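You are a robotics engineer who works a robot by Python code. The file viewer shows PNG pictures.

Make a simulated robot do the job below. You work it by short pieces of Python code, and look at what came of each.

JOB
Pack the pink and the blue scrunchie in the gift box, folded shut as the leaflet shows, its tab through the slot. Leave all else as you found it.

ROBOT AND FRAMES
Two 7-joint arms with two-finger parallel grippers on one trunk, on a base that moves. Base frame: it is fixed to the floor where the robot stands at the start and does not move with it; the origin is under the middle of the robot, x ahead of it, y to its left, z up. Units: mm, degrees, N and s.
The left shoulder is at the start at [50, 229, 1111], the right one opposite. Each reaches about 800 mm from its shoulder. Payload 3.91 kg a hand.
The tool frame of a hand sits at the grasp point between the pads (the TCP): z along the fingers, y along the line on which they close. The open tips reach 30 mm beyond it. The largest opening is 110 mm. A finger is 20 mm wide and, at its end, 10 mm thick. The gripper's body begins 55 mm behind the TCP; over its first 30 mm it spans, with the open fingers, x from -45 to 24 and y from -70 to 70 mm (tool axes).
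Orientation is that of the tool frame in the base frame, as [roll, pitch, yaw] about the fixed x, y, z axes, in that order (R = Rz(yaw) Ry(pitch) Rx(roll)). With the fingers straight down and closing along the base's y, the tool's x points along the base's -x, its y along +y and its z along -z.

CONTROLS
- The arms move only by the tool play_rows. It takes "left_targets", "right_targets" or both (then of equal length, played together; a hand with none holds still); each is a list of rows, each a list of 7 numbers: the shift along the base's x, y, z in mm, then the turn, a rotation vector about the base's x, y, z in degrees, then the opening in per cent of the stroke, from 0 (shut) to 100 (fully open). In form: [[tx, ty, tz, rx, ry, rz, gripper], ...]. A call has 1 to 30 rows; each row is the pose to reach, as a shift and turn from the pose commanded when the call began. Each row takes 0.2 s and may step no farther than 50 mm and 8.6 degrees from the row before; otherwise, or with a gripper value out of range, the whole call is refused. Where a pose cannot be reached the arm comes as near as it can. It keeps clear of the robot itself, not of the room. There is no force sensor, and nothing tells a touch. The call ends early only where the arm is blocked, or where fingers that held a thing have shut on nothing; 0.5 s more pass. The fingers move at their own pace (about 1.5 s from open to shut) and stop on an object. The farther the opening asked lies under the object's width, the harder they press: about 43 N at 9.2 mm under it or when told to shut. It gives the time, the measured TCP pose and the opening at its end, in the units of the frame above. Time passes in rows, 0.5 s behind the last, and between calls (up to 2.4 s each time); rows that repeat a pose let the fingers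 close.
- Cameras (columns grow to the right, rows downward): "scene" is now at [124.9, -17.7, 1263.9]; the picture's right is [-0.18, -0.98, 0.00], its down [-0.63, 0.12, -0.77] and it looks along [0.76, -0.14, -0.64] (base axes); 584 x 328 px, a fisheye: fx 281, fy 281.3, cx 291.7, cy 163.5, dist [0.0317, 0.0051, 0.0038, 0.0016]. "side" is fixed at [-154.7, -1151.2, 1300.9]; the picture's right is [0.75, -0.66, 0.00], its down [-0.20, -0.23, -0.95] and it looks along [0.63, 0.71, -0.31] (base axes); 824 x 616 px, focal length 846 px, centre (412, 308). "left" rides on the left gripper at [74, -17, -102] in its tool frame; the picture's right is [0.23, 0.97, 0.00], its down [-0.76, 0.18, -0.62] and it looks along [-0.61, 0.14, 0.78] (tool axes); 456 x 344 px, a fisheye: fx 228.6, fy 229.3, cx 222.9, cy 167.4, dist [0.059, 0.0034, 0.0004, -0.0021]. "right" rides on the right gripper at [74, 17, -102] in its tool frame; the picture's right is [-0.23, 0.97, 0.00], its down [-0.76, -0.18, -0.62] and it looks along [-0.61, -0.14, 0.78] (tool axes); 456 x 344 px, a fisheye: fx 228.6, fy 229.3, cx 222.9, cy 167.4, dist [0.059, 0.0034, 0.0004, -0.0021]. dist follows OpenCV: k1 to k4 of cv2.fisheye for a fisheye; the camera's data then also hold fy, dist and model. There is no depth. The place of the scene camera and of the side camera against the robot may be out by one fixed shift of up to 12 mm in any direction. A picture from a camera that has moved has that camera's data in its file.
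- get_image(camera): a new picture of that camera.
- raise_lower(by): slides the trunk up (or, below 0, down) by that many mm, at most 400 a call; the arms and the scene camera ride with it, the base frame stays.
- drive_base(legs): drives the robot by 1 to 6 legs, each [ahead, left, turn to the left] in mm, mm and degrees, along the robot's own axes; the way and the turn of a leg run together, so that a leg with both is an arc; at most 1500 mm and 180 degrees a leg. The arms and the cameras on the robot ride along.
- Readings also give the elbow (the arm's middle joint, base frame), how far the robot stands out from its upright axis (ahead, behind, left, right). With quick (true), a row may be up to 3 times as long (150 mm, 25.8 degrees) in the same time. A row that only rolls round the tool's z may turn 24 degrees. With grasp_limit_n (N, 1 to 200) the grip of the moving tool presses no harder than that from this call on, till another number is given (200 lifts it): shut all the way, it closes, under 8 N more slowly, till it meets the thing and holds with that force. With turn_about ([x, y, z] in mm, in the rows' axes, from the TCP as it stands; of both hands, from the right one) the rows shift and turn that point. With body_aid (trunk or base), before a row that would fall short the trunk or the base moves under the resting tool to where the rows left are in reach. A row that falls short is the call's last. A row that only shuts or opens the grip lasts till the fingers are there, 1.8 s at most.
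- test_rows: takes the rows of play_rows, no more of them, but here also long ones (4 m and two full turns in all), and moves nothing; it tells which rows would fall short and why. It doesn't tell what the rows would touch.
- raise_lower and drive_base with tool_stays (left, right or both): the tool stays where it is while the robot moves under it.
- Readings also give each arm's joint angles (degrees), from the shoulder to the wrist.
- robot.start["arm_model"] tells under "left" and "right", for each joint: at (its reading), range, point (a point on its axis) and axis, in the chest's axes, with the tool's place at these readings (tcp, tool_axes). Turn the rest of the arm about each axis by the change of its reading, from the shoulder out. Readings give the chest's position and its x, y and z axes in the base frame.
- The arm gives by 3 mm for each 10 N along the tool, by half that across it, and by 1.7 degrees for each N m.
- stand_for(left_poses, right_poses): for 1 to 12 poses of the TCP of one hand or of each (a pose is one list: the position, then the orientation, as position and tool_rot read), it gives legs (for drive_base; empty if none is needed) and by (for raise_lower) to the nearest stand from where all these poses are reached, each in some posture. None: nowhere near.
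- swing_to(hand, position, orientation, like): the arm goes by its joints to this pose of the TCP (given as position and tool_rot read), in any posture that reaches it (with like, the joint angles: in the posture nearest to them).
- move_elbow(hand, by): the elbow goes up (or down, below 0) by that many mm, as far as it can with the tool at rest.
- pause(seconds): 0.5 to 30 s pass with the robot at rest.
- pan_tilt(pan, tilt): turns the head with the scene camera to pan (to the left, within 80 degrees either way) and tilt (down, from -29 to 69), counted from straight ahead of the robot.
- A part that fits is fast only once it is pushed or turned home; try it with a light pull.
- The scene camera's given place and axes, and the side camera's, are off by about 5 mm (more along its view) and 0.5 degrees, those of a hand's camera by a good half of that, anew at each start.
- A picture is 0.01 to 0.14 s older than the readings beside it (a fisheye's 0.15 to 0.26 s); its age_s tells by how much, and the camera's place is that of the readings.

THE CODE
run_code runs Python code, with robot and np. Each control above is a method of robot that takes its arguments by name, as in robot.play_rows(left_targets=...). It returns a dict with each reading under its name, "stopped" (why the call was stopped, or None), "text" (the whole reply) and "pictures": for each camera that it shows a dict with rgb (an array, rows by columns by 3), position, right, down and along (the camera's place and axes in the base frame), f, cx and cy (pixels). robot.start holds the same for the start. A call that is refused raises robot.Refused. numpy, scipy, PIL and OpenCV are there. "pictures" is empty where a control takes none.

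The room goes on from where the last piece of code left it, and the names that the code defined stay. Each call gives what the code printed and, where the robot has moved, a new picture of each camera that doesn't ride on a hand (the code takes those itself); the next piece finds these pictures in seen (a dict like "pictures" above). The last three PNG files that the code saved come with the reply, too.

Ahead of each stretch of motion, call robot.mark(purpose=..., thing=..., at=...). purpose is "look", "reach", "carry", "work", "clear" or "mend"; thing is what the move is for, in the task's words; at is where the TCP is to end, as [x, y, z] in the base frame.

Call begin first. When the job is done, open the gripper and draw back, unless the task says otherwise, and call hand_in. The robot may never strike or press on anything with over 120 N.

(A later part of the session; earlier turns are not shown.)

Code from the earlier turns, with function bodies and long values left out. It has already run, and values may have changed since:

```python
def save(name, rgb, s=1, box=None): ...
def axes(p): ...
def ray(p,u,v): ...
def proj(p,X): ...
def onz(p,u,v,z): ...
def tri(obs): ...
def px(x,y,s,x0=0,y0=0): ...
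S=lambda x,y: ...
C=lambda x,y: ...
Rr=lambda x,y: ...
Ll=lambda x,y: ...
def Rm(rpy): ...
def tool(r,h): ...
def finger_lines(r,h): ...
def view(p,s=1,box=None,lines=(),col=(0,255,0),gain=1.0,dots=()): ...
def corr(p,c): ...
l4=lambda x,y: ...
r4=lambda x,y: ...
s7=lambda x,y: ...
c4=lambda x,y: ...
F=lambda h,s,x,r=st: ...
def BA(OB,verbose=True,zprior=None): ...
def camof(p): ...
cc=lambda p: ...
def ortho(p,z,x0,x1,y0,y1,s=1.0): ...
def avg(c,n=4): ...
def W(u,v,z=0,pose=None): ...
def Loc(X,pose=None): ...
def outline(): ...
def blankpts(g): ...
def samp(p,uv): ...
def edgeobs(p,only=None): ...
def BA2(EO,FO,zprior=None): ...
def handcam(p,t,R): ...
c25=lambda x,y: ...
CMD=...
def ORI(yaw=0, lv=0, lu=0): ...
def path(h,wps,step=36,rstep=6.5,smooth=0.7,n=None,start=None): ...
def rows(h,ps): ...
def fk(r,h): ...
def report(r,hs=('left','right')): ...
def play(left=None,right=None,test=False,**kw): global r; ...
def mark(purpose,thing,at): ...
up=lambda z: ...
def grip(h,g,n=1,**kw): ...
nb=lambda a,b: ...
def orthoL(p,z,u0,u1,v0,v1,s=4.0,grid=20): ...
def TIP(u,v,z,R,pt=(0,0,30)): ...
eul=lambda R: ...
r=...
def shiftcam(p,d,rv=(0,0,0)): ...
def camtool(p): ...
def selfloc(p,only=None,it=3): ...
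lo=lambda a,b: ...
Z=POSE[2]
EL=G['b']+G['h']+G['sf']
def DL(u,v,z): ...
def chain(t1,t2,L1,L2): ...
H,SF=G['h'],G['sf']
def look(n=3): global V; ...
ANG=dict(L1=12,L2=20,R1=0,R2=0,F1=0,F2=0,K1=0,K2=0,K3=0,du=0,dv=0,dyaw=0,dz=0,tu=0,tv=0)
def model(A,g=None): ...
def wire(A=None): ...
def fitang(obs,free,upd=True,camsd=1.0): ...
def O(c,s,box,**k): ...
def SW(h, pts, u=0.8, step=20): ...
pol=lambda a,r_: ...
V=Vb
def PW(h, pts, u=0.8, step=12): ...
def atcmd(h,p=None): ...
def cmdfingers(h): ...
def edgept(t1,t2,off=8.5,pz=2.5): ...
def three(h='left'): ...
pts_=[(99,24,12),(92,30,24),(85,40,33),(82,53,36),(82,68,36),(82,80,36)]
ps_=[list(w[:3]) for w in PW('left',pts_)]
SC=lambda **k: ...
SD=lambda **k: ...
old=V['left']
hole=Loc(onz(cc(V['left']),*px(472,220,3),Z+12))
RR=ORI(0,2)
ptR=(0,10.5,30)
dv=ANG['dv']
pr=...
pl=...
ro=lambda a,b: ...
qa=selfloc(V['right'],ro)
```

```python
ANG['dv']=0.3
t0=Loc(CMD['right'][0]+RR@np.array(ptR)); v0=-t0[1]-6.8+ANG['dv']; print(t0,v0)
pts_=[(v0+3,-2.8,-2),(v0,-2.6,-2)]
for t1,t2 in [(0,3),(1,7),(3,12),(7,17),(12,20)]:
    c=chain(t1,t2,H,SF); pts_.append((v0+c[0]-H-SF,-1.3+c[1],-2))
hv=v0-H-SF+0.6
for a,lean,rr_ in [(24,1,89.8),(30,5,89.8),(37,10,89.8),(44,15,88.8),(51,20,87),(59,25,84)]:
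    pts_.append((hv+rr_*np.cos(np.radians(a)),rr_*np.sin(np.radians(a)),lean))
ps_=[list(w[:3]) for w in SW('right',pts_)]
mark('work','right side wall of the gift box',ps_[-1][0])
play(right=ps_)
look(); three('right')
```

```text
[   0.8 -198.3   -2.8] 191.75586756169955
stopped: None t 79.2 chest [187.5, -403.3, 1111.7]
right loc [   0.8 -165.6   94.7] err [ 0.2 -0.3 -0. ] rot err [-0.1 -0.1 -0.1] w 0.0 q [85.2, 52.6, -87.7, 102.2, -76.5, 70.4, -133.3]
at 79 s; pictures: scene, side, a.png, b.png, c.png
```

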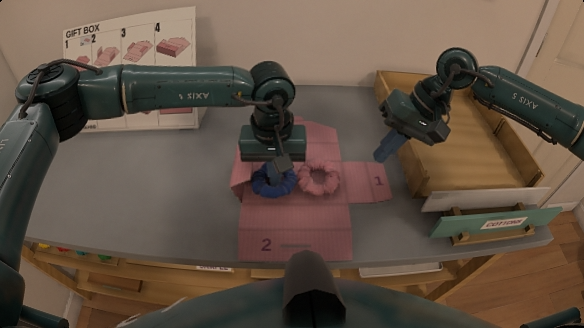

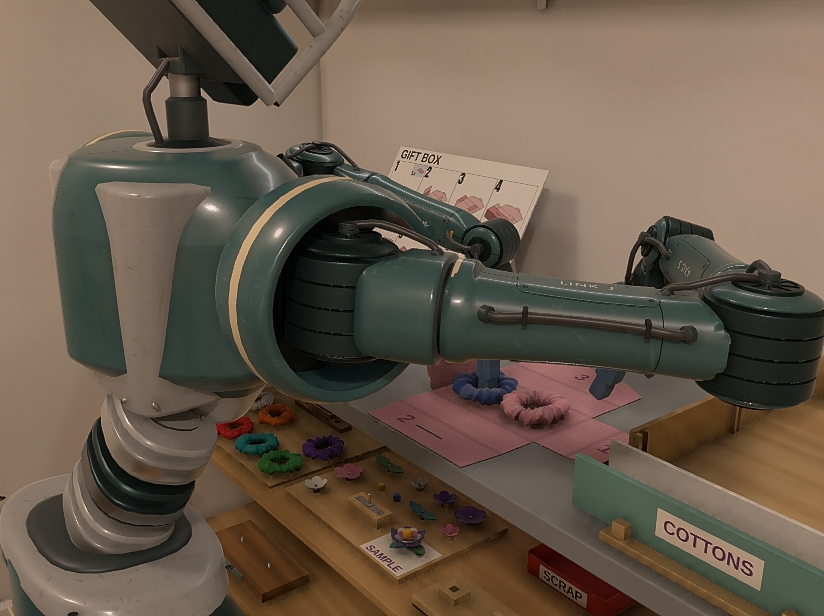

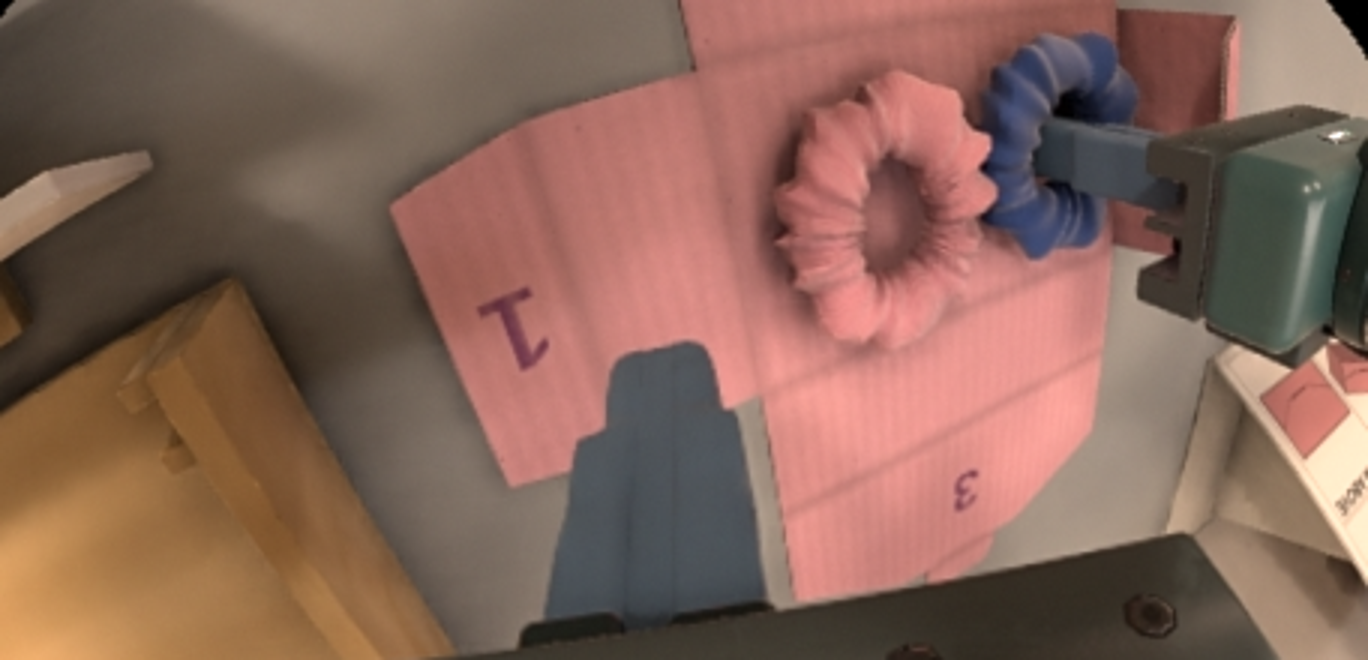

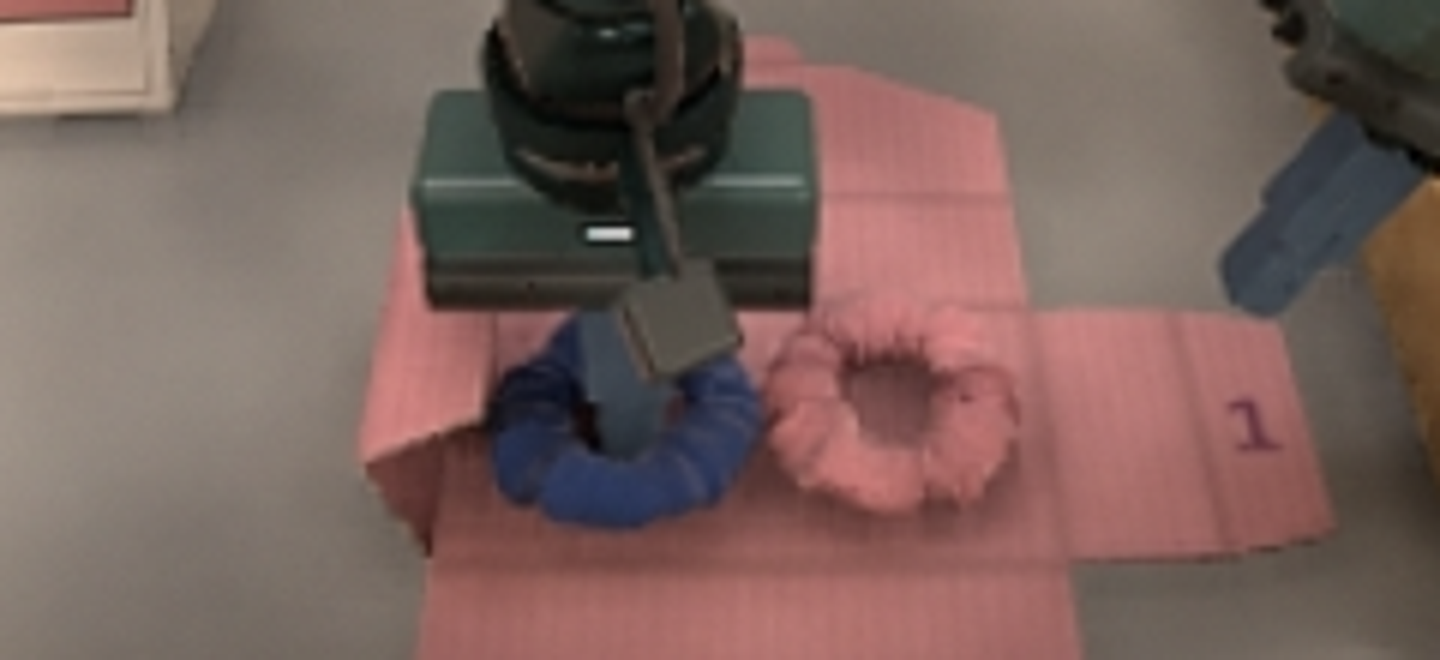

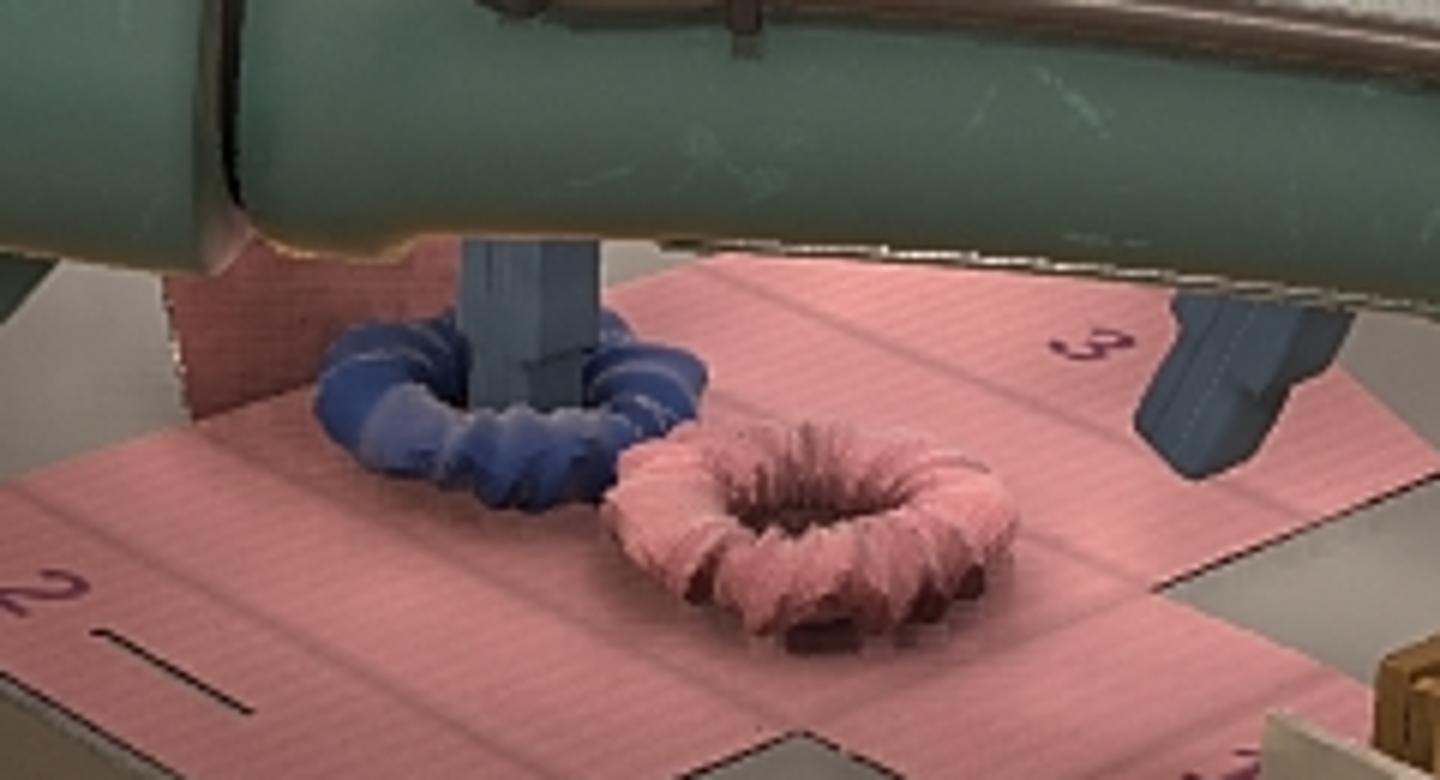

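```python
print(r['right_elbow'])
ps_=path('right',SW('right',[(192,36,-2,26),(198,8,-2,16),(197,-2.8,-2,8),(193,-2.8,-2,4),(190.2,-2.8,-2,3)]),smooth=0.3)
mark('mend','right side flap of the gift box',ps_[-1][0])
play(right=ps_)
look(); three('right')
qa=selfloc(V['right'],ro)
save('a.png',np.hstack([orthoL(qa,0,-60,60,-230,-130,7,10),orthoL(handcam(V['right'],*CMD['right'][:2]),-2,-60,60,-230,-130,7,10)]))
```

```text
[411.9, -881.8, 1097.3]
stopped: None t 81.6 chest [186.0, -402.9, 1110.5]
right loc [   0.9 -199.8   30.7] err [ 0.3 -0.5  3.2] rot err [-0.2  0.2 -0.2] w 0.0 q [88.1, 44.0, -100.3, 100.2, -94.6, 80.8, -123.1]
selfloc right 18 [ 0.8 -1.6 -0.7  0.1 -0.  -0.1] rms 0.85 ('tcp', array([   0.2, -203. ,   27.9]))
at 82 s; pictures: scene, side, b.png, c.png, a.png
```

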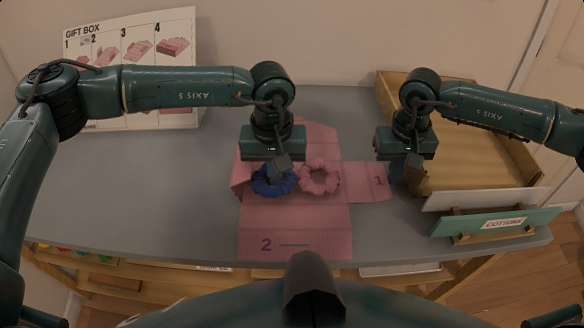

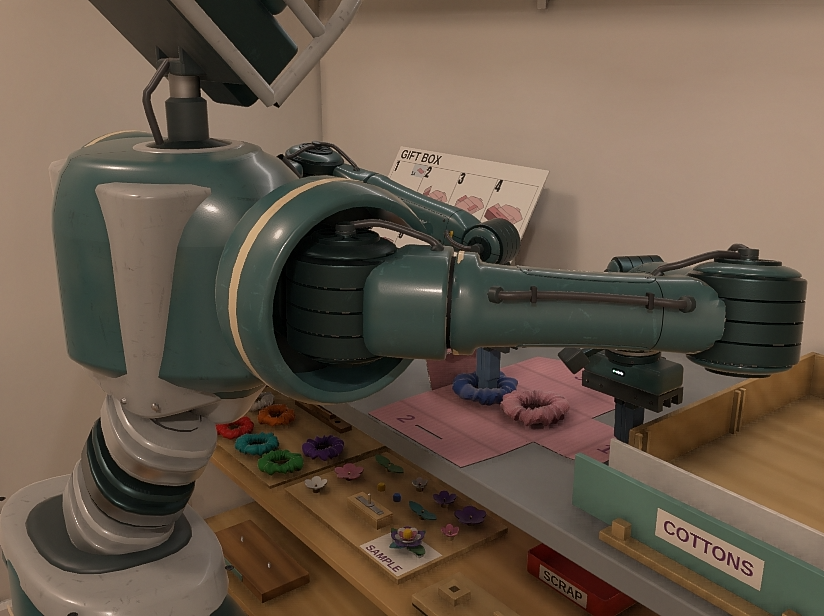

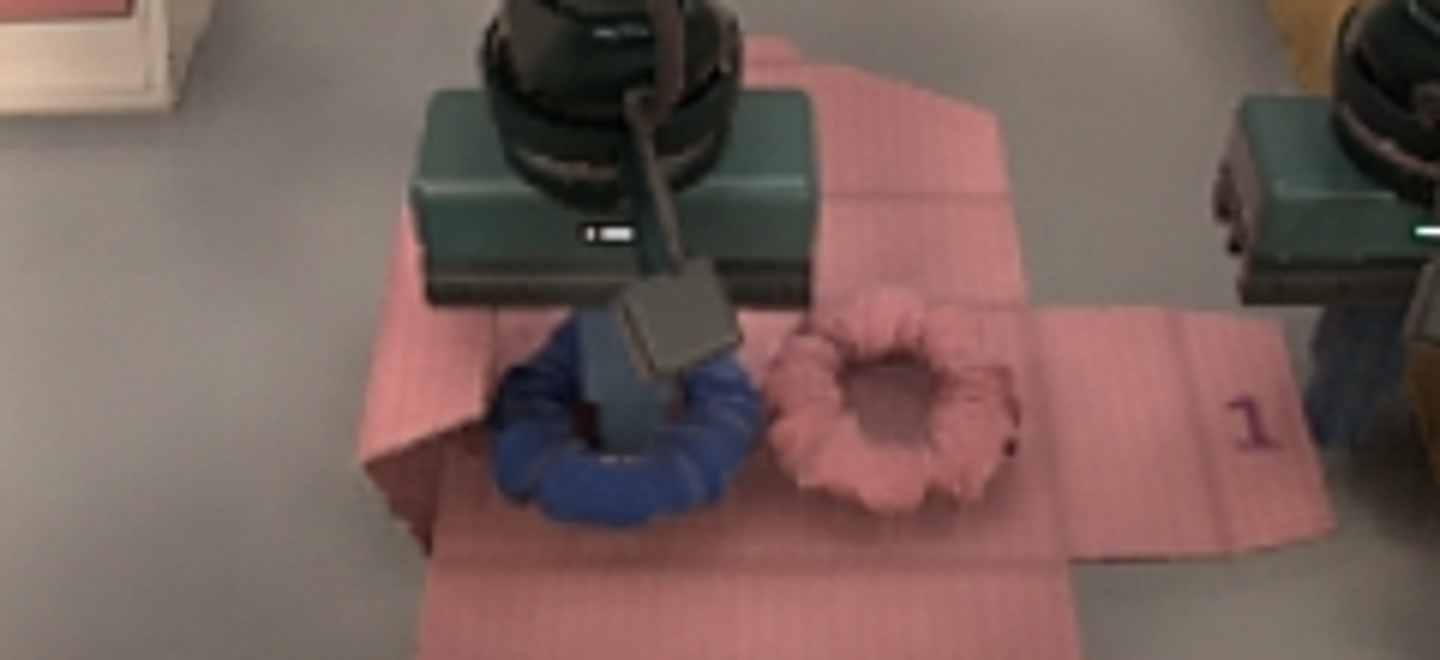

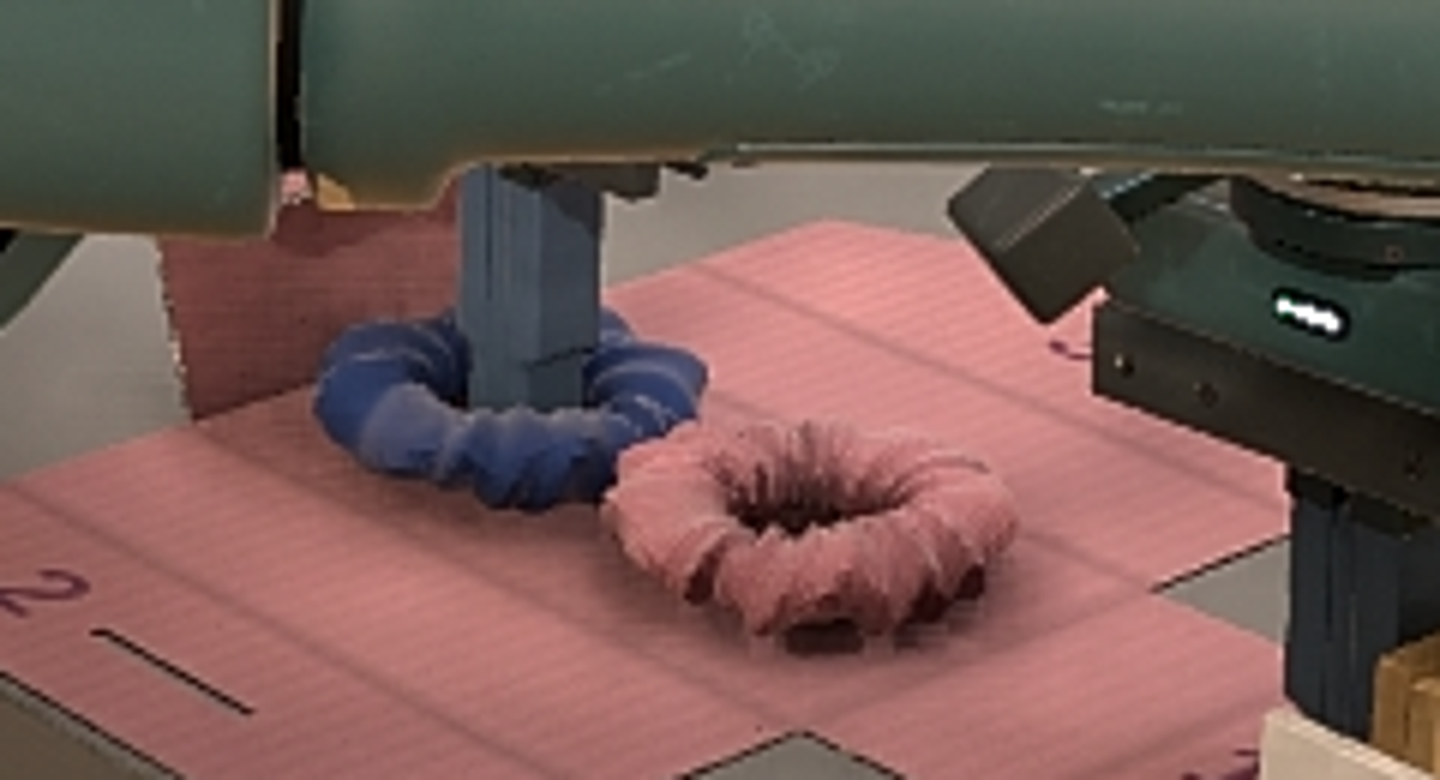

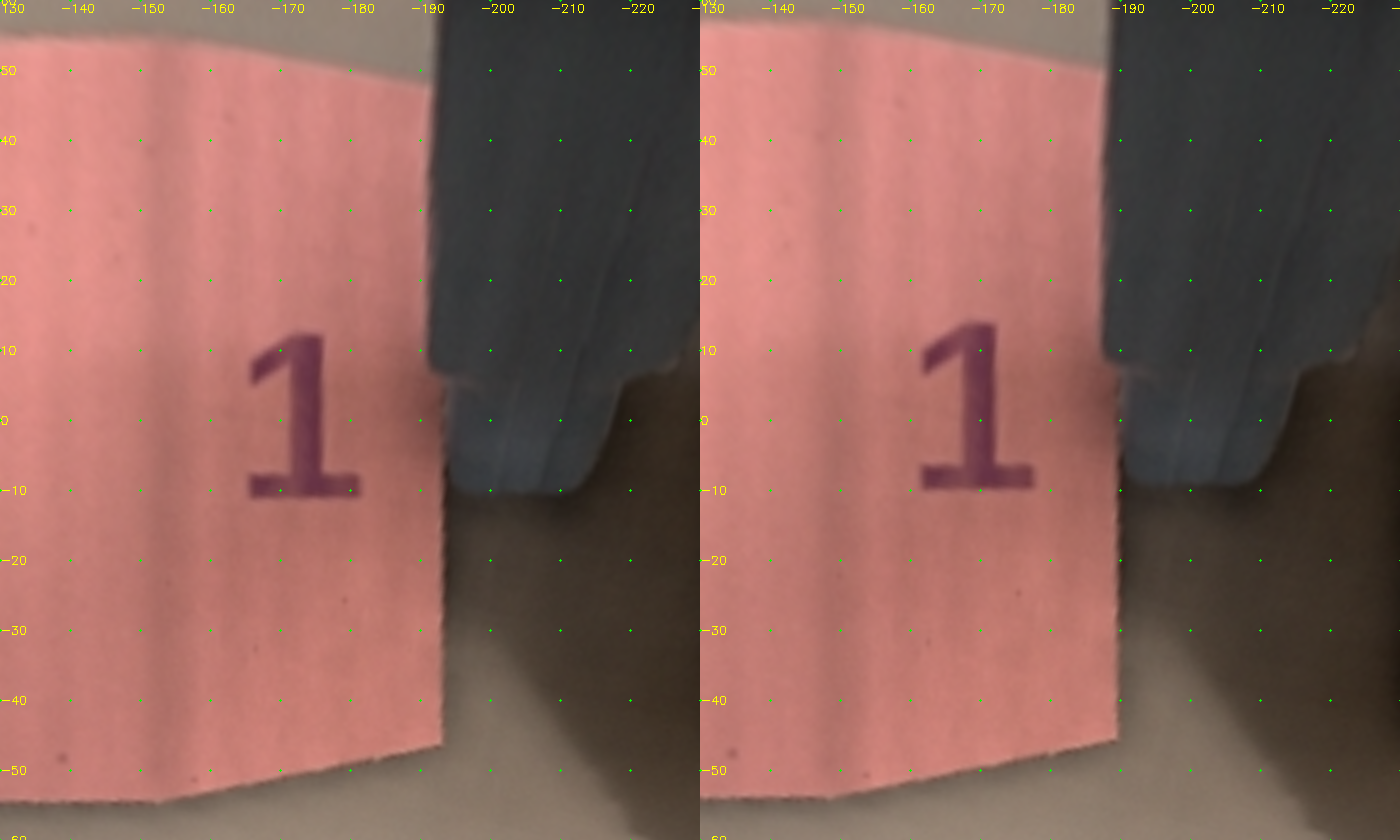

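```python
v0=190.2; pts_=[(v0,-1.3,-2)]
for t1,t2 in [(0,3),(1,6),(3,10),(7,13),(13,15)]:
    c=chain(t1,t2,H,SF); pts_.append((v0+c[0]-H-SF,-1.3+c[1],-2))
hv=v0-H-SF+1.6
for a,lean,rr_ in [(24,1,89.6),(30,5,89.5),(37,10,89.2),(44,15,88.5)]:
    pts_.append((hv+rr_*np.cos(np.radians(a)),rr_*np.sin(np.radians(a)),lean))
print(np.round(pts_,1))
ps_=[list(w[:3]) for w in SW('right',pts_)]
mark('work','right side wall of the gift box',ps_[-1][0])
play(right=ps_)
look(); three('right')
```

```text
[[190.2  -1.3  -2. ]
 [190.1   0.8  -2. ]
 [189.9   4.4  -2. ]
 [189.1  10.4  -2. ]
 [187.4  18.7  -2. ]
 [184.2  29.1  -2. ]
 [181.4  36.4   1. ]
 [177.   44.7   5. ]
 [170.7  53.7  10. ]
 [163.2  61.5  15. ]]
stopped: None t 84.0 chest [186.2, -402.8, 1110.4]
right loc [   1.  -181.7   88.5] err [ 0.3 -0.9  0.8] rot err [-0.3  0.1  0.1] w 0.0 q [88.4, 50.3, -91.0, 102.0, -82.0, 76.6, -129.6]
at 84 s; pictures: scene, side, a.png, b.png, c.png
```

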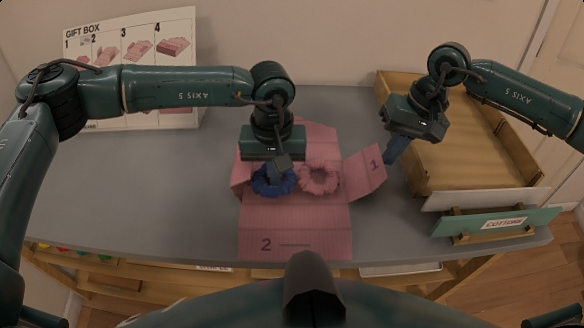

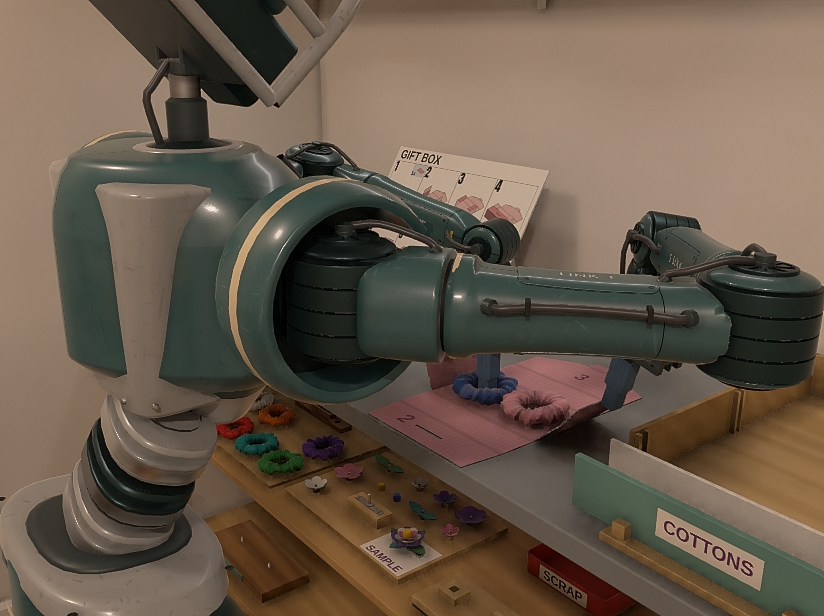

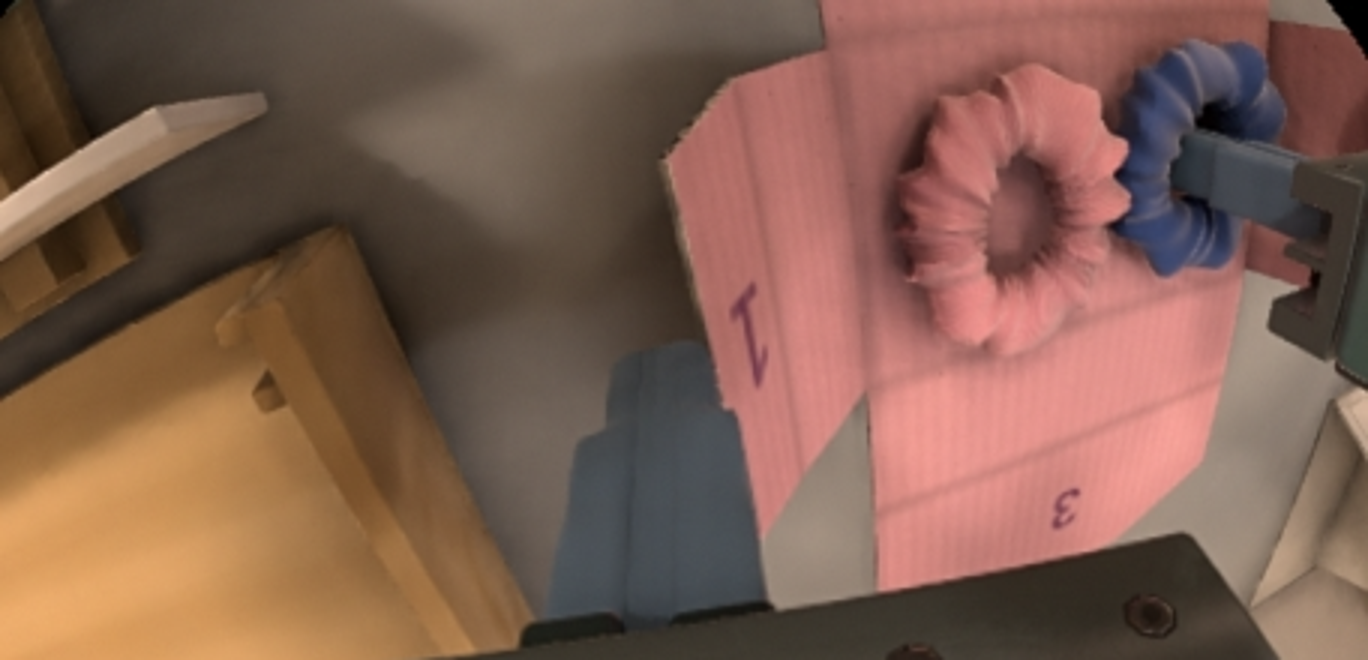

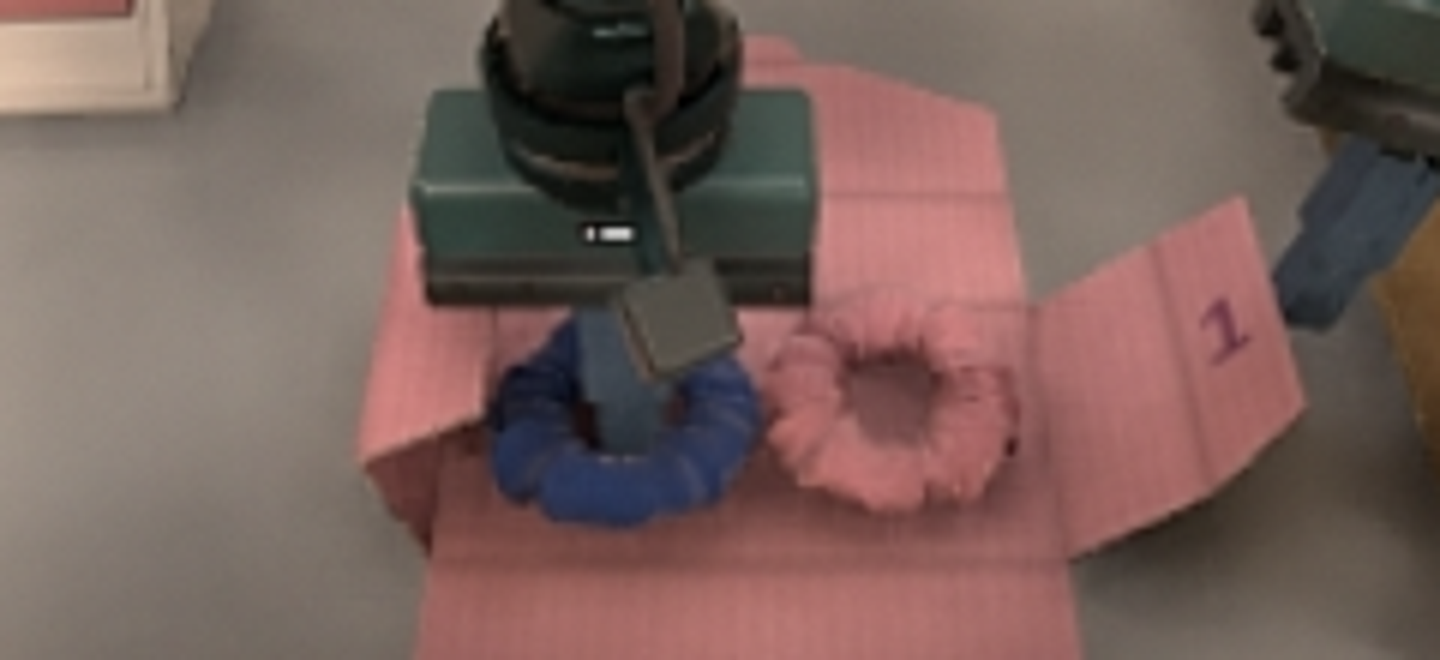

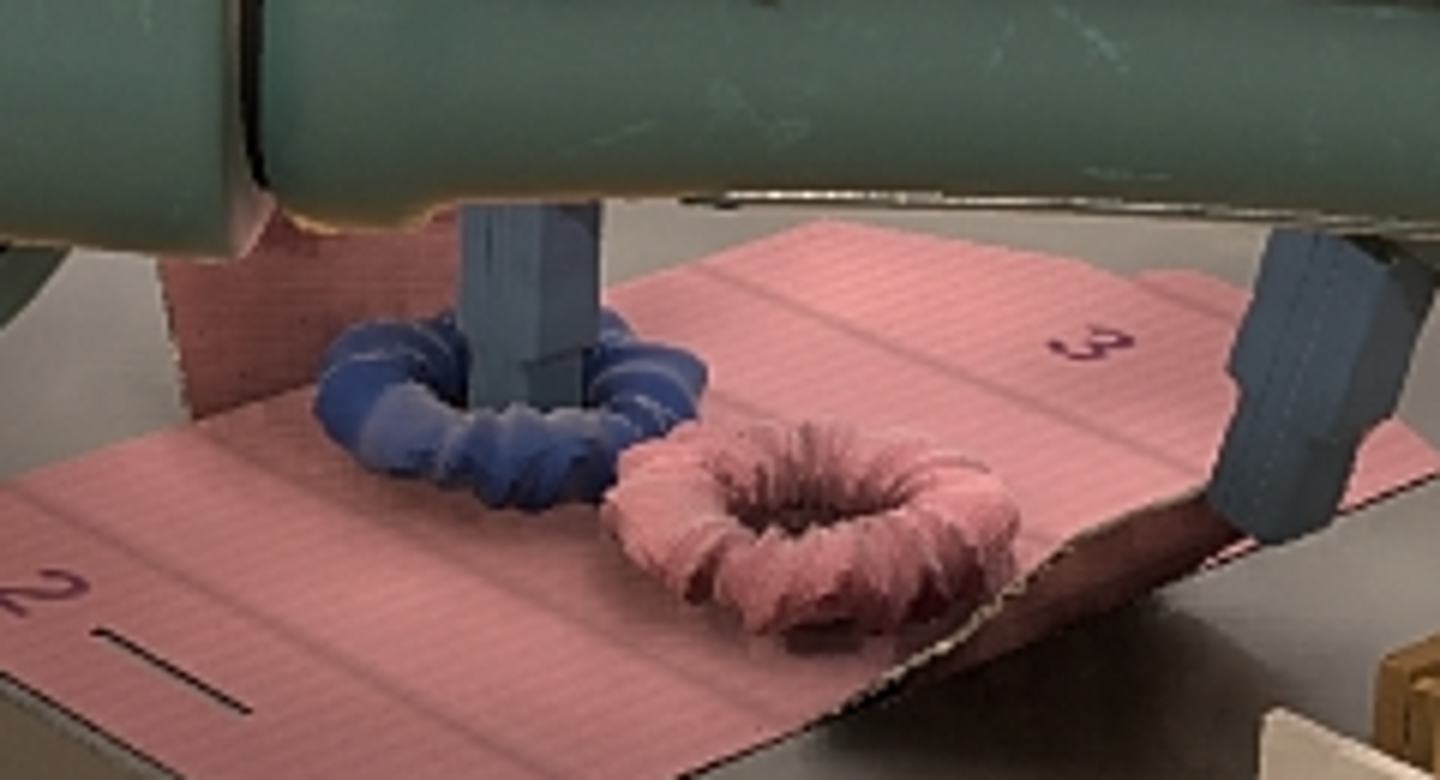

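```python
ANG['dv']=1.0
wp=SW('right',[(*pol(51,86),20,12),(*pol(59,83),25,14),(*pol(69,79),28,18),(*pol(85,73),28,22),(*pol(102,66),26,22),(*pol(122,62),24,20),(*pol(140,60),22,14),(*pol(155,60),21,7)])
ps_=path('right',wp,smooth=0.35)
mark('work','right side wall of the gift box',ps_[-1][0])
play(right=ps_)
look(); Va=V
padp=lambda a,r_,w,l:(pol(a,r_)[0]+10,pol(a,r_)[1]-10*np.sin(np.radians(l)),w,l)
ps_=path('right',PW('right',[padp(135,62,12,18),padp(112,68,26,14),padp(95,78,38,10),padp(84,88,50,6),(127,97,56,3)],step=18),smooth=0.35)
mark('reach','right side flap of the gift box',ps_[-1][0])
play(right=ps_)
look(); three('right')
save('a.png',view(atcmd('right'),7,(170,10,330,180),[[W(-50,v,91),W(50,v,91)] for v in (-110,-120)],gain=1.2))
save('c.png',view(Va['scene'],6,(170,110,410,220),gain=1.4))
```

```text
stopped: None t 86.5 chest [185.3, -401.9, 1109.5]
right loc [ -0.5 -67.1  50.9] err [-1.1 -0.9  1.3] rot err [ 0.3 -0.   0. ] w 0.0 q [84.2, 36.0, -93.3, 98.5, -85.2, 65.3, -119.8]
stopped: None t 89.0 chest [185.6, -401.8, 1109.6]
right loc [  -0.4 -155.6  125.6] err [-1.1 -0.1  0.1] rot err [ 0.2 -0.2 -0.1] w 56.0 q [97.7, 40.9, -95.2, 100.8, -82.8, 85.9, -120.5]
at 89 s; pictures: scene, side, b.png, a.png, c.png
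```

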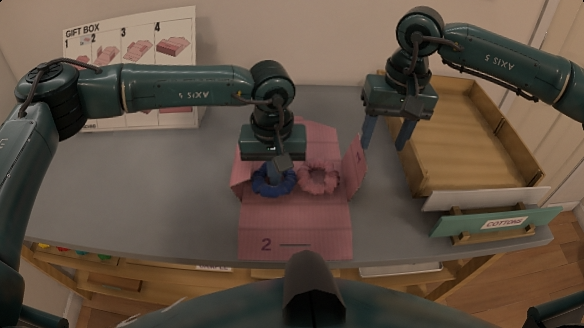

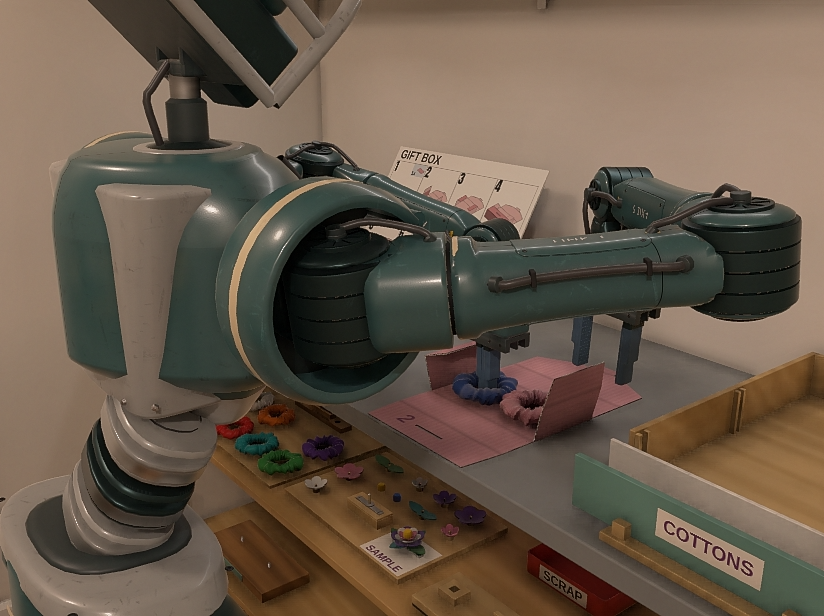

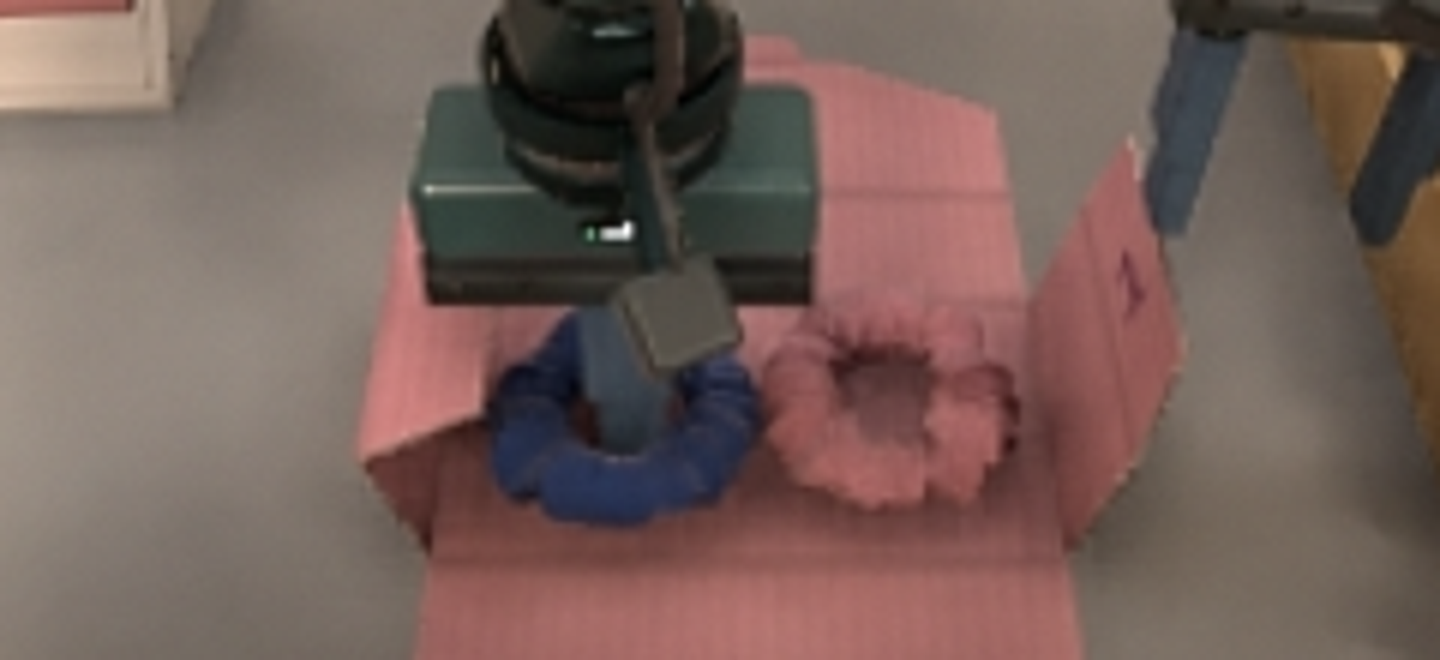

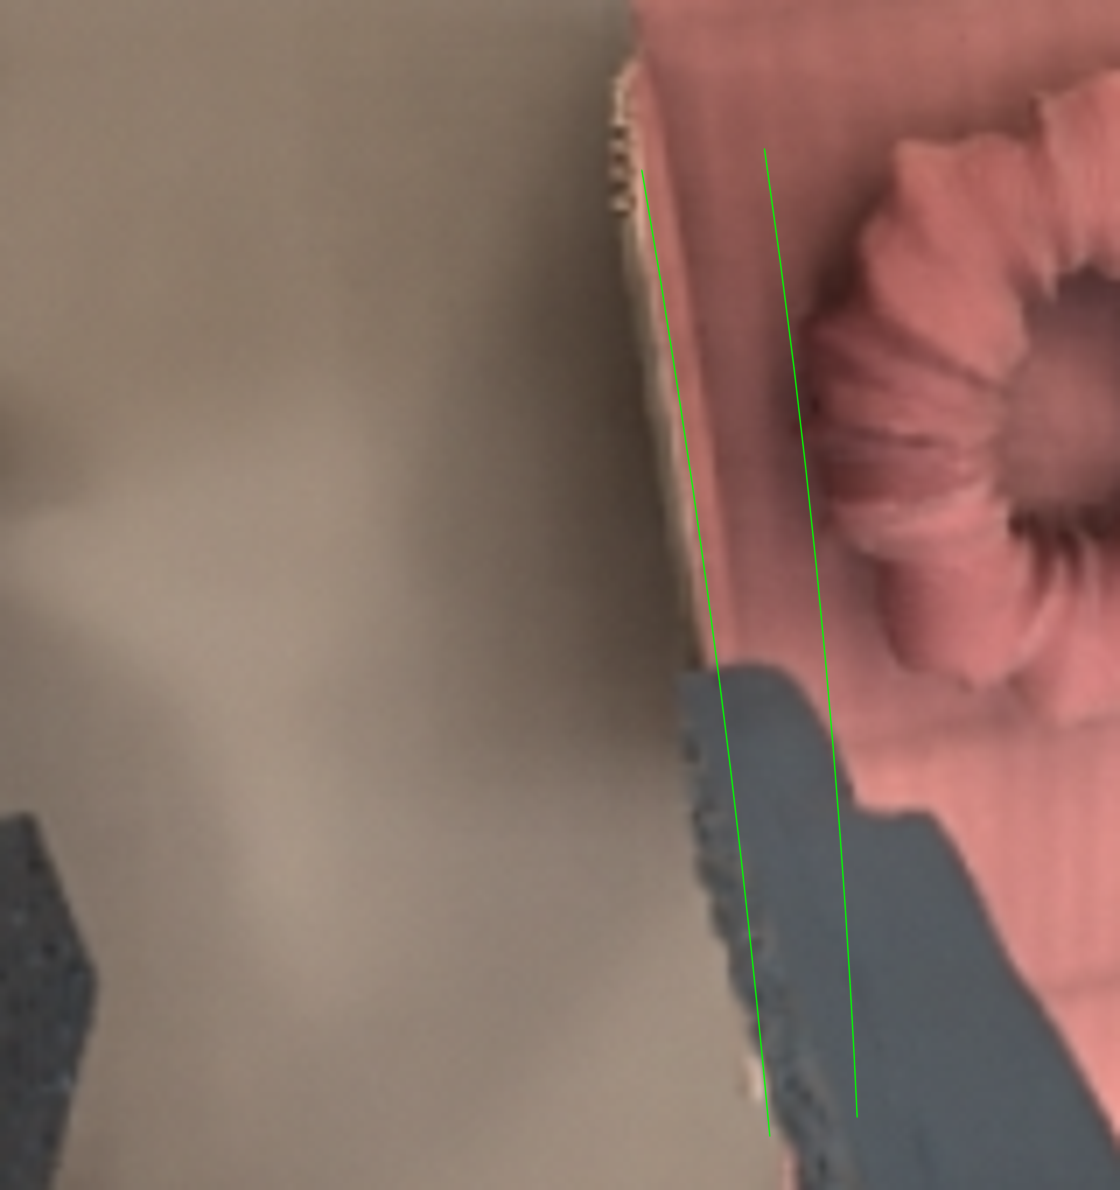

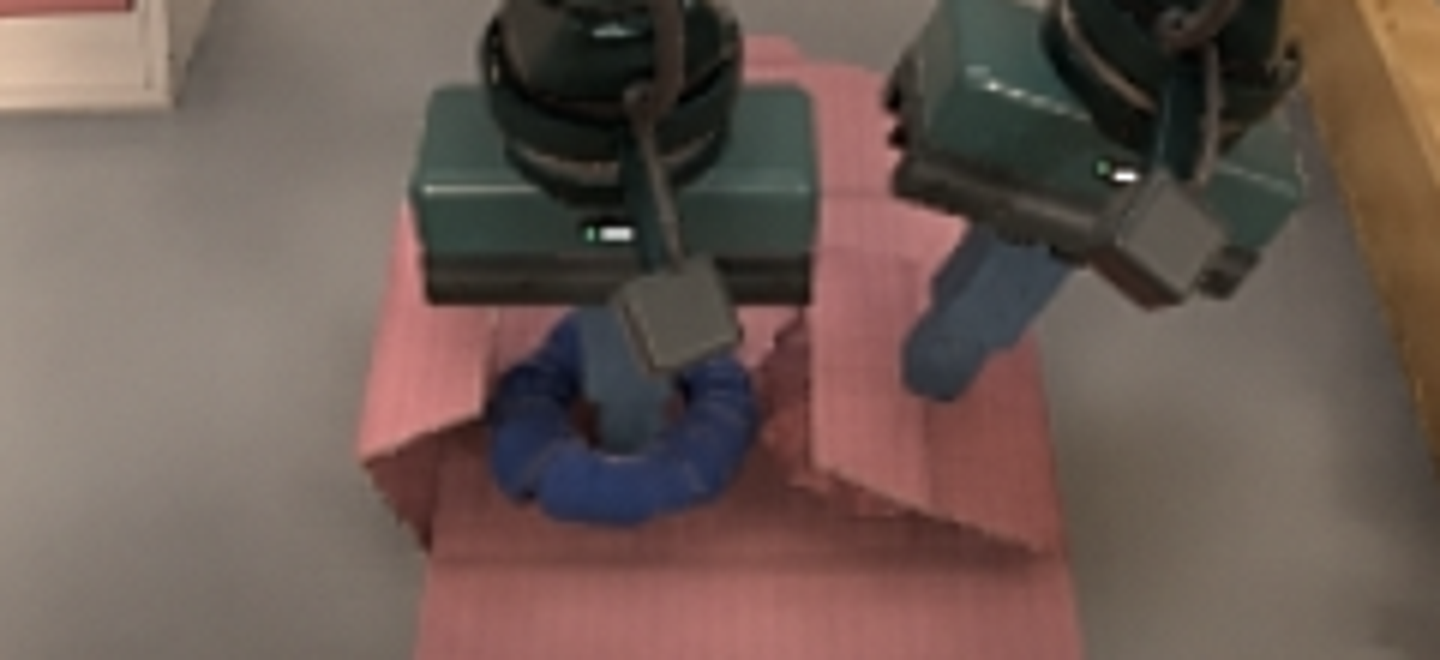

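```python
ep=lambda q,**k:(*edgept(*q,**k)[:2],56,3)
pts_=[(129.2,92,56,3),(129.2,87.3,56,3),(127,87.5,56,3)]+[ep(q,off=8) for q in [(83,3),(91,7),(98,12),(101,24),(102,36)]]+[ep(q,off=7.5,pz=2) for q in [(101,44),(100,52),(100,62),(100,72),(100,82),(99,92)]]
ps_=[list(w[:3]) for w in PW('right',pts_)]
mark('work','right side flap of the gift box',ps_[-1][0])
play(right=ps_)
look(); three('right')
```

```text
stopped: None t 92.1 chest [185.5, -401.8, 1109.7]
right loc [ -0.3 -90.3  71.7] err [-1.  -0.5  0.8] rot err [ 0.3 -0.1 -0.1] w 56.3 q [92.5, 30.2, -98.3, 97.1, -87.4, 79.7, -113.6]
at 92 s; pictures: scene, side, a.png, b.png, c.png
```

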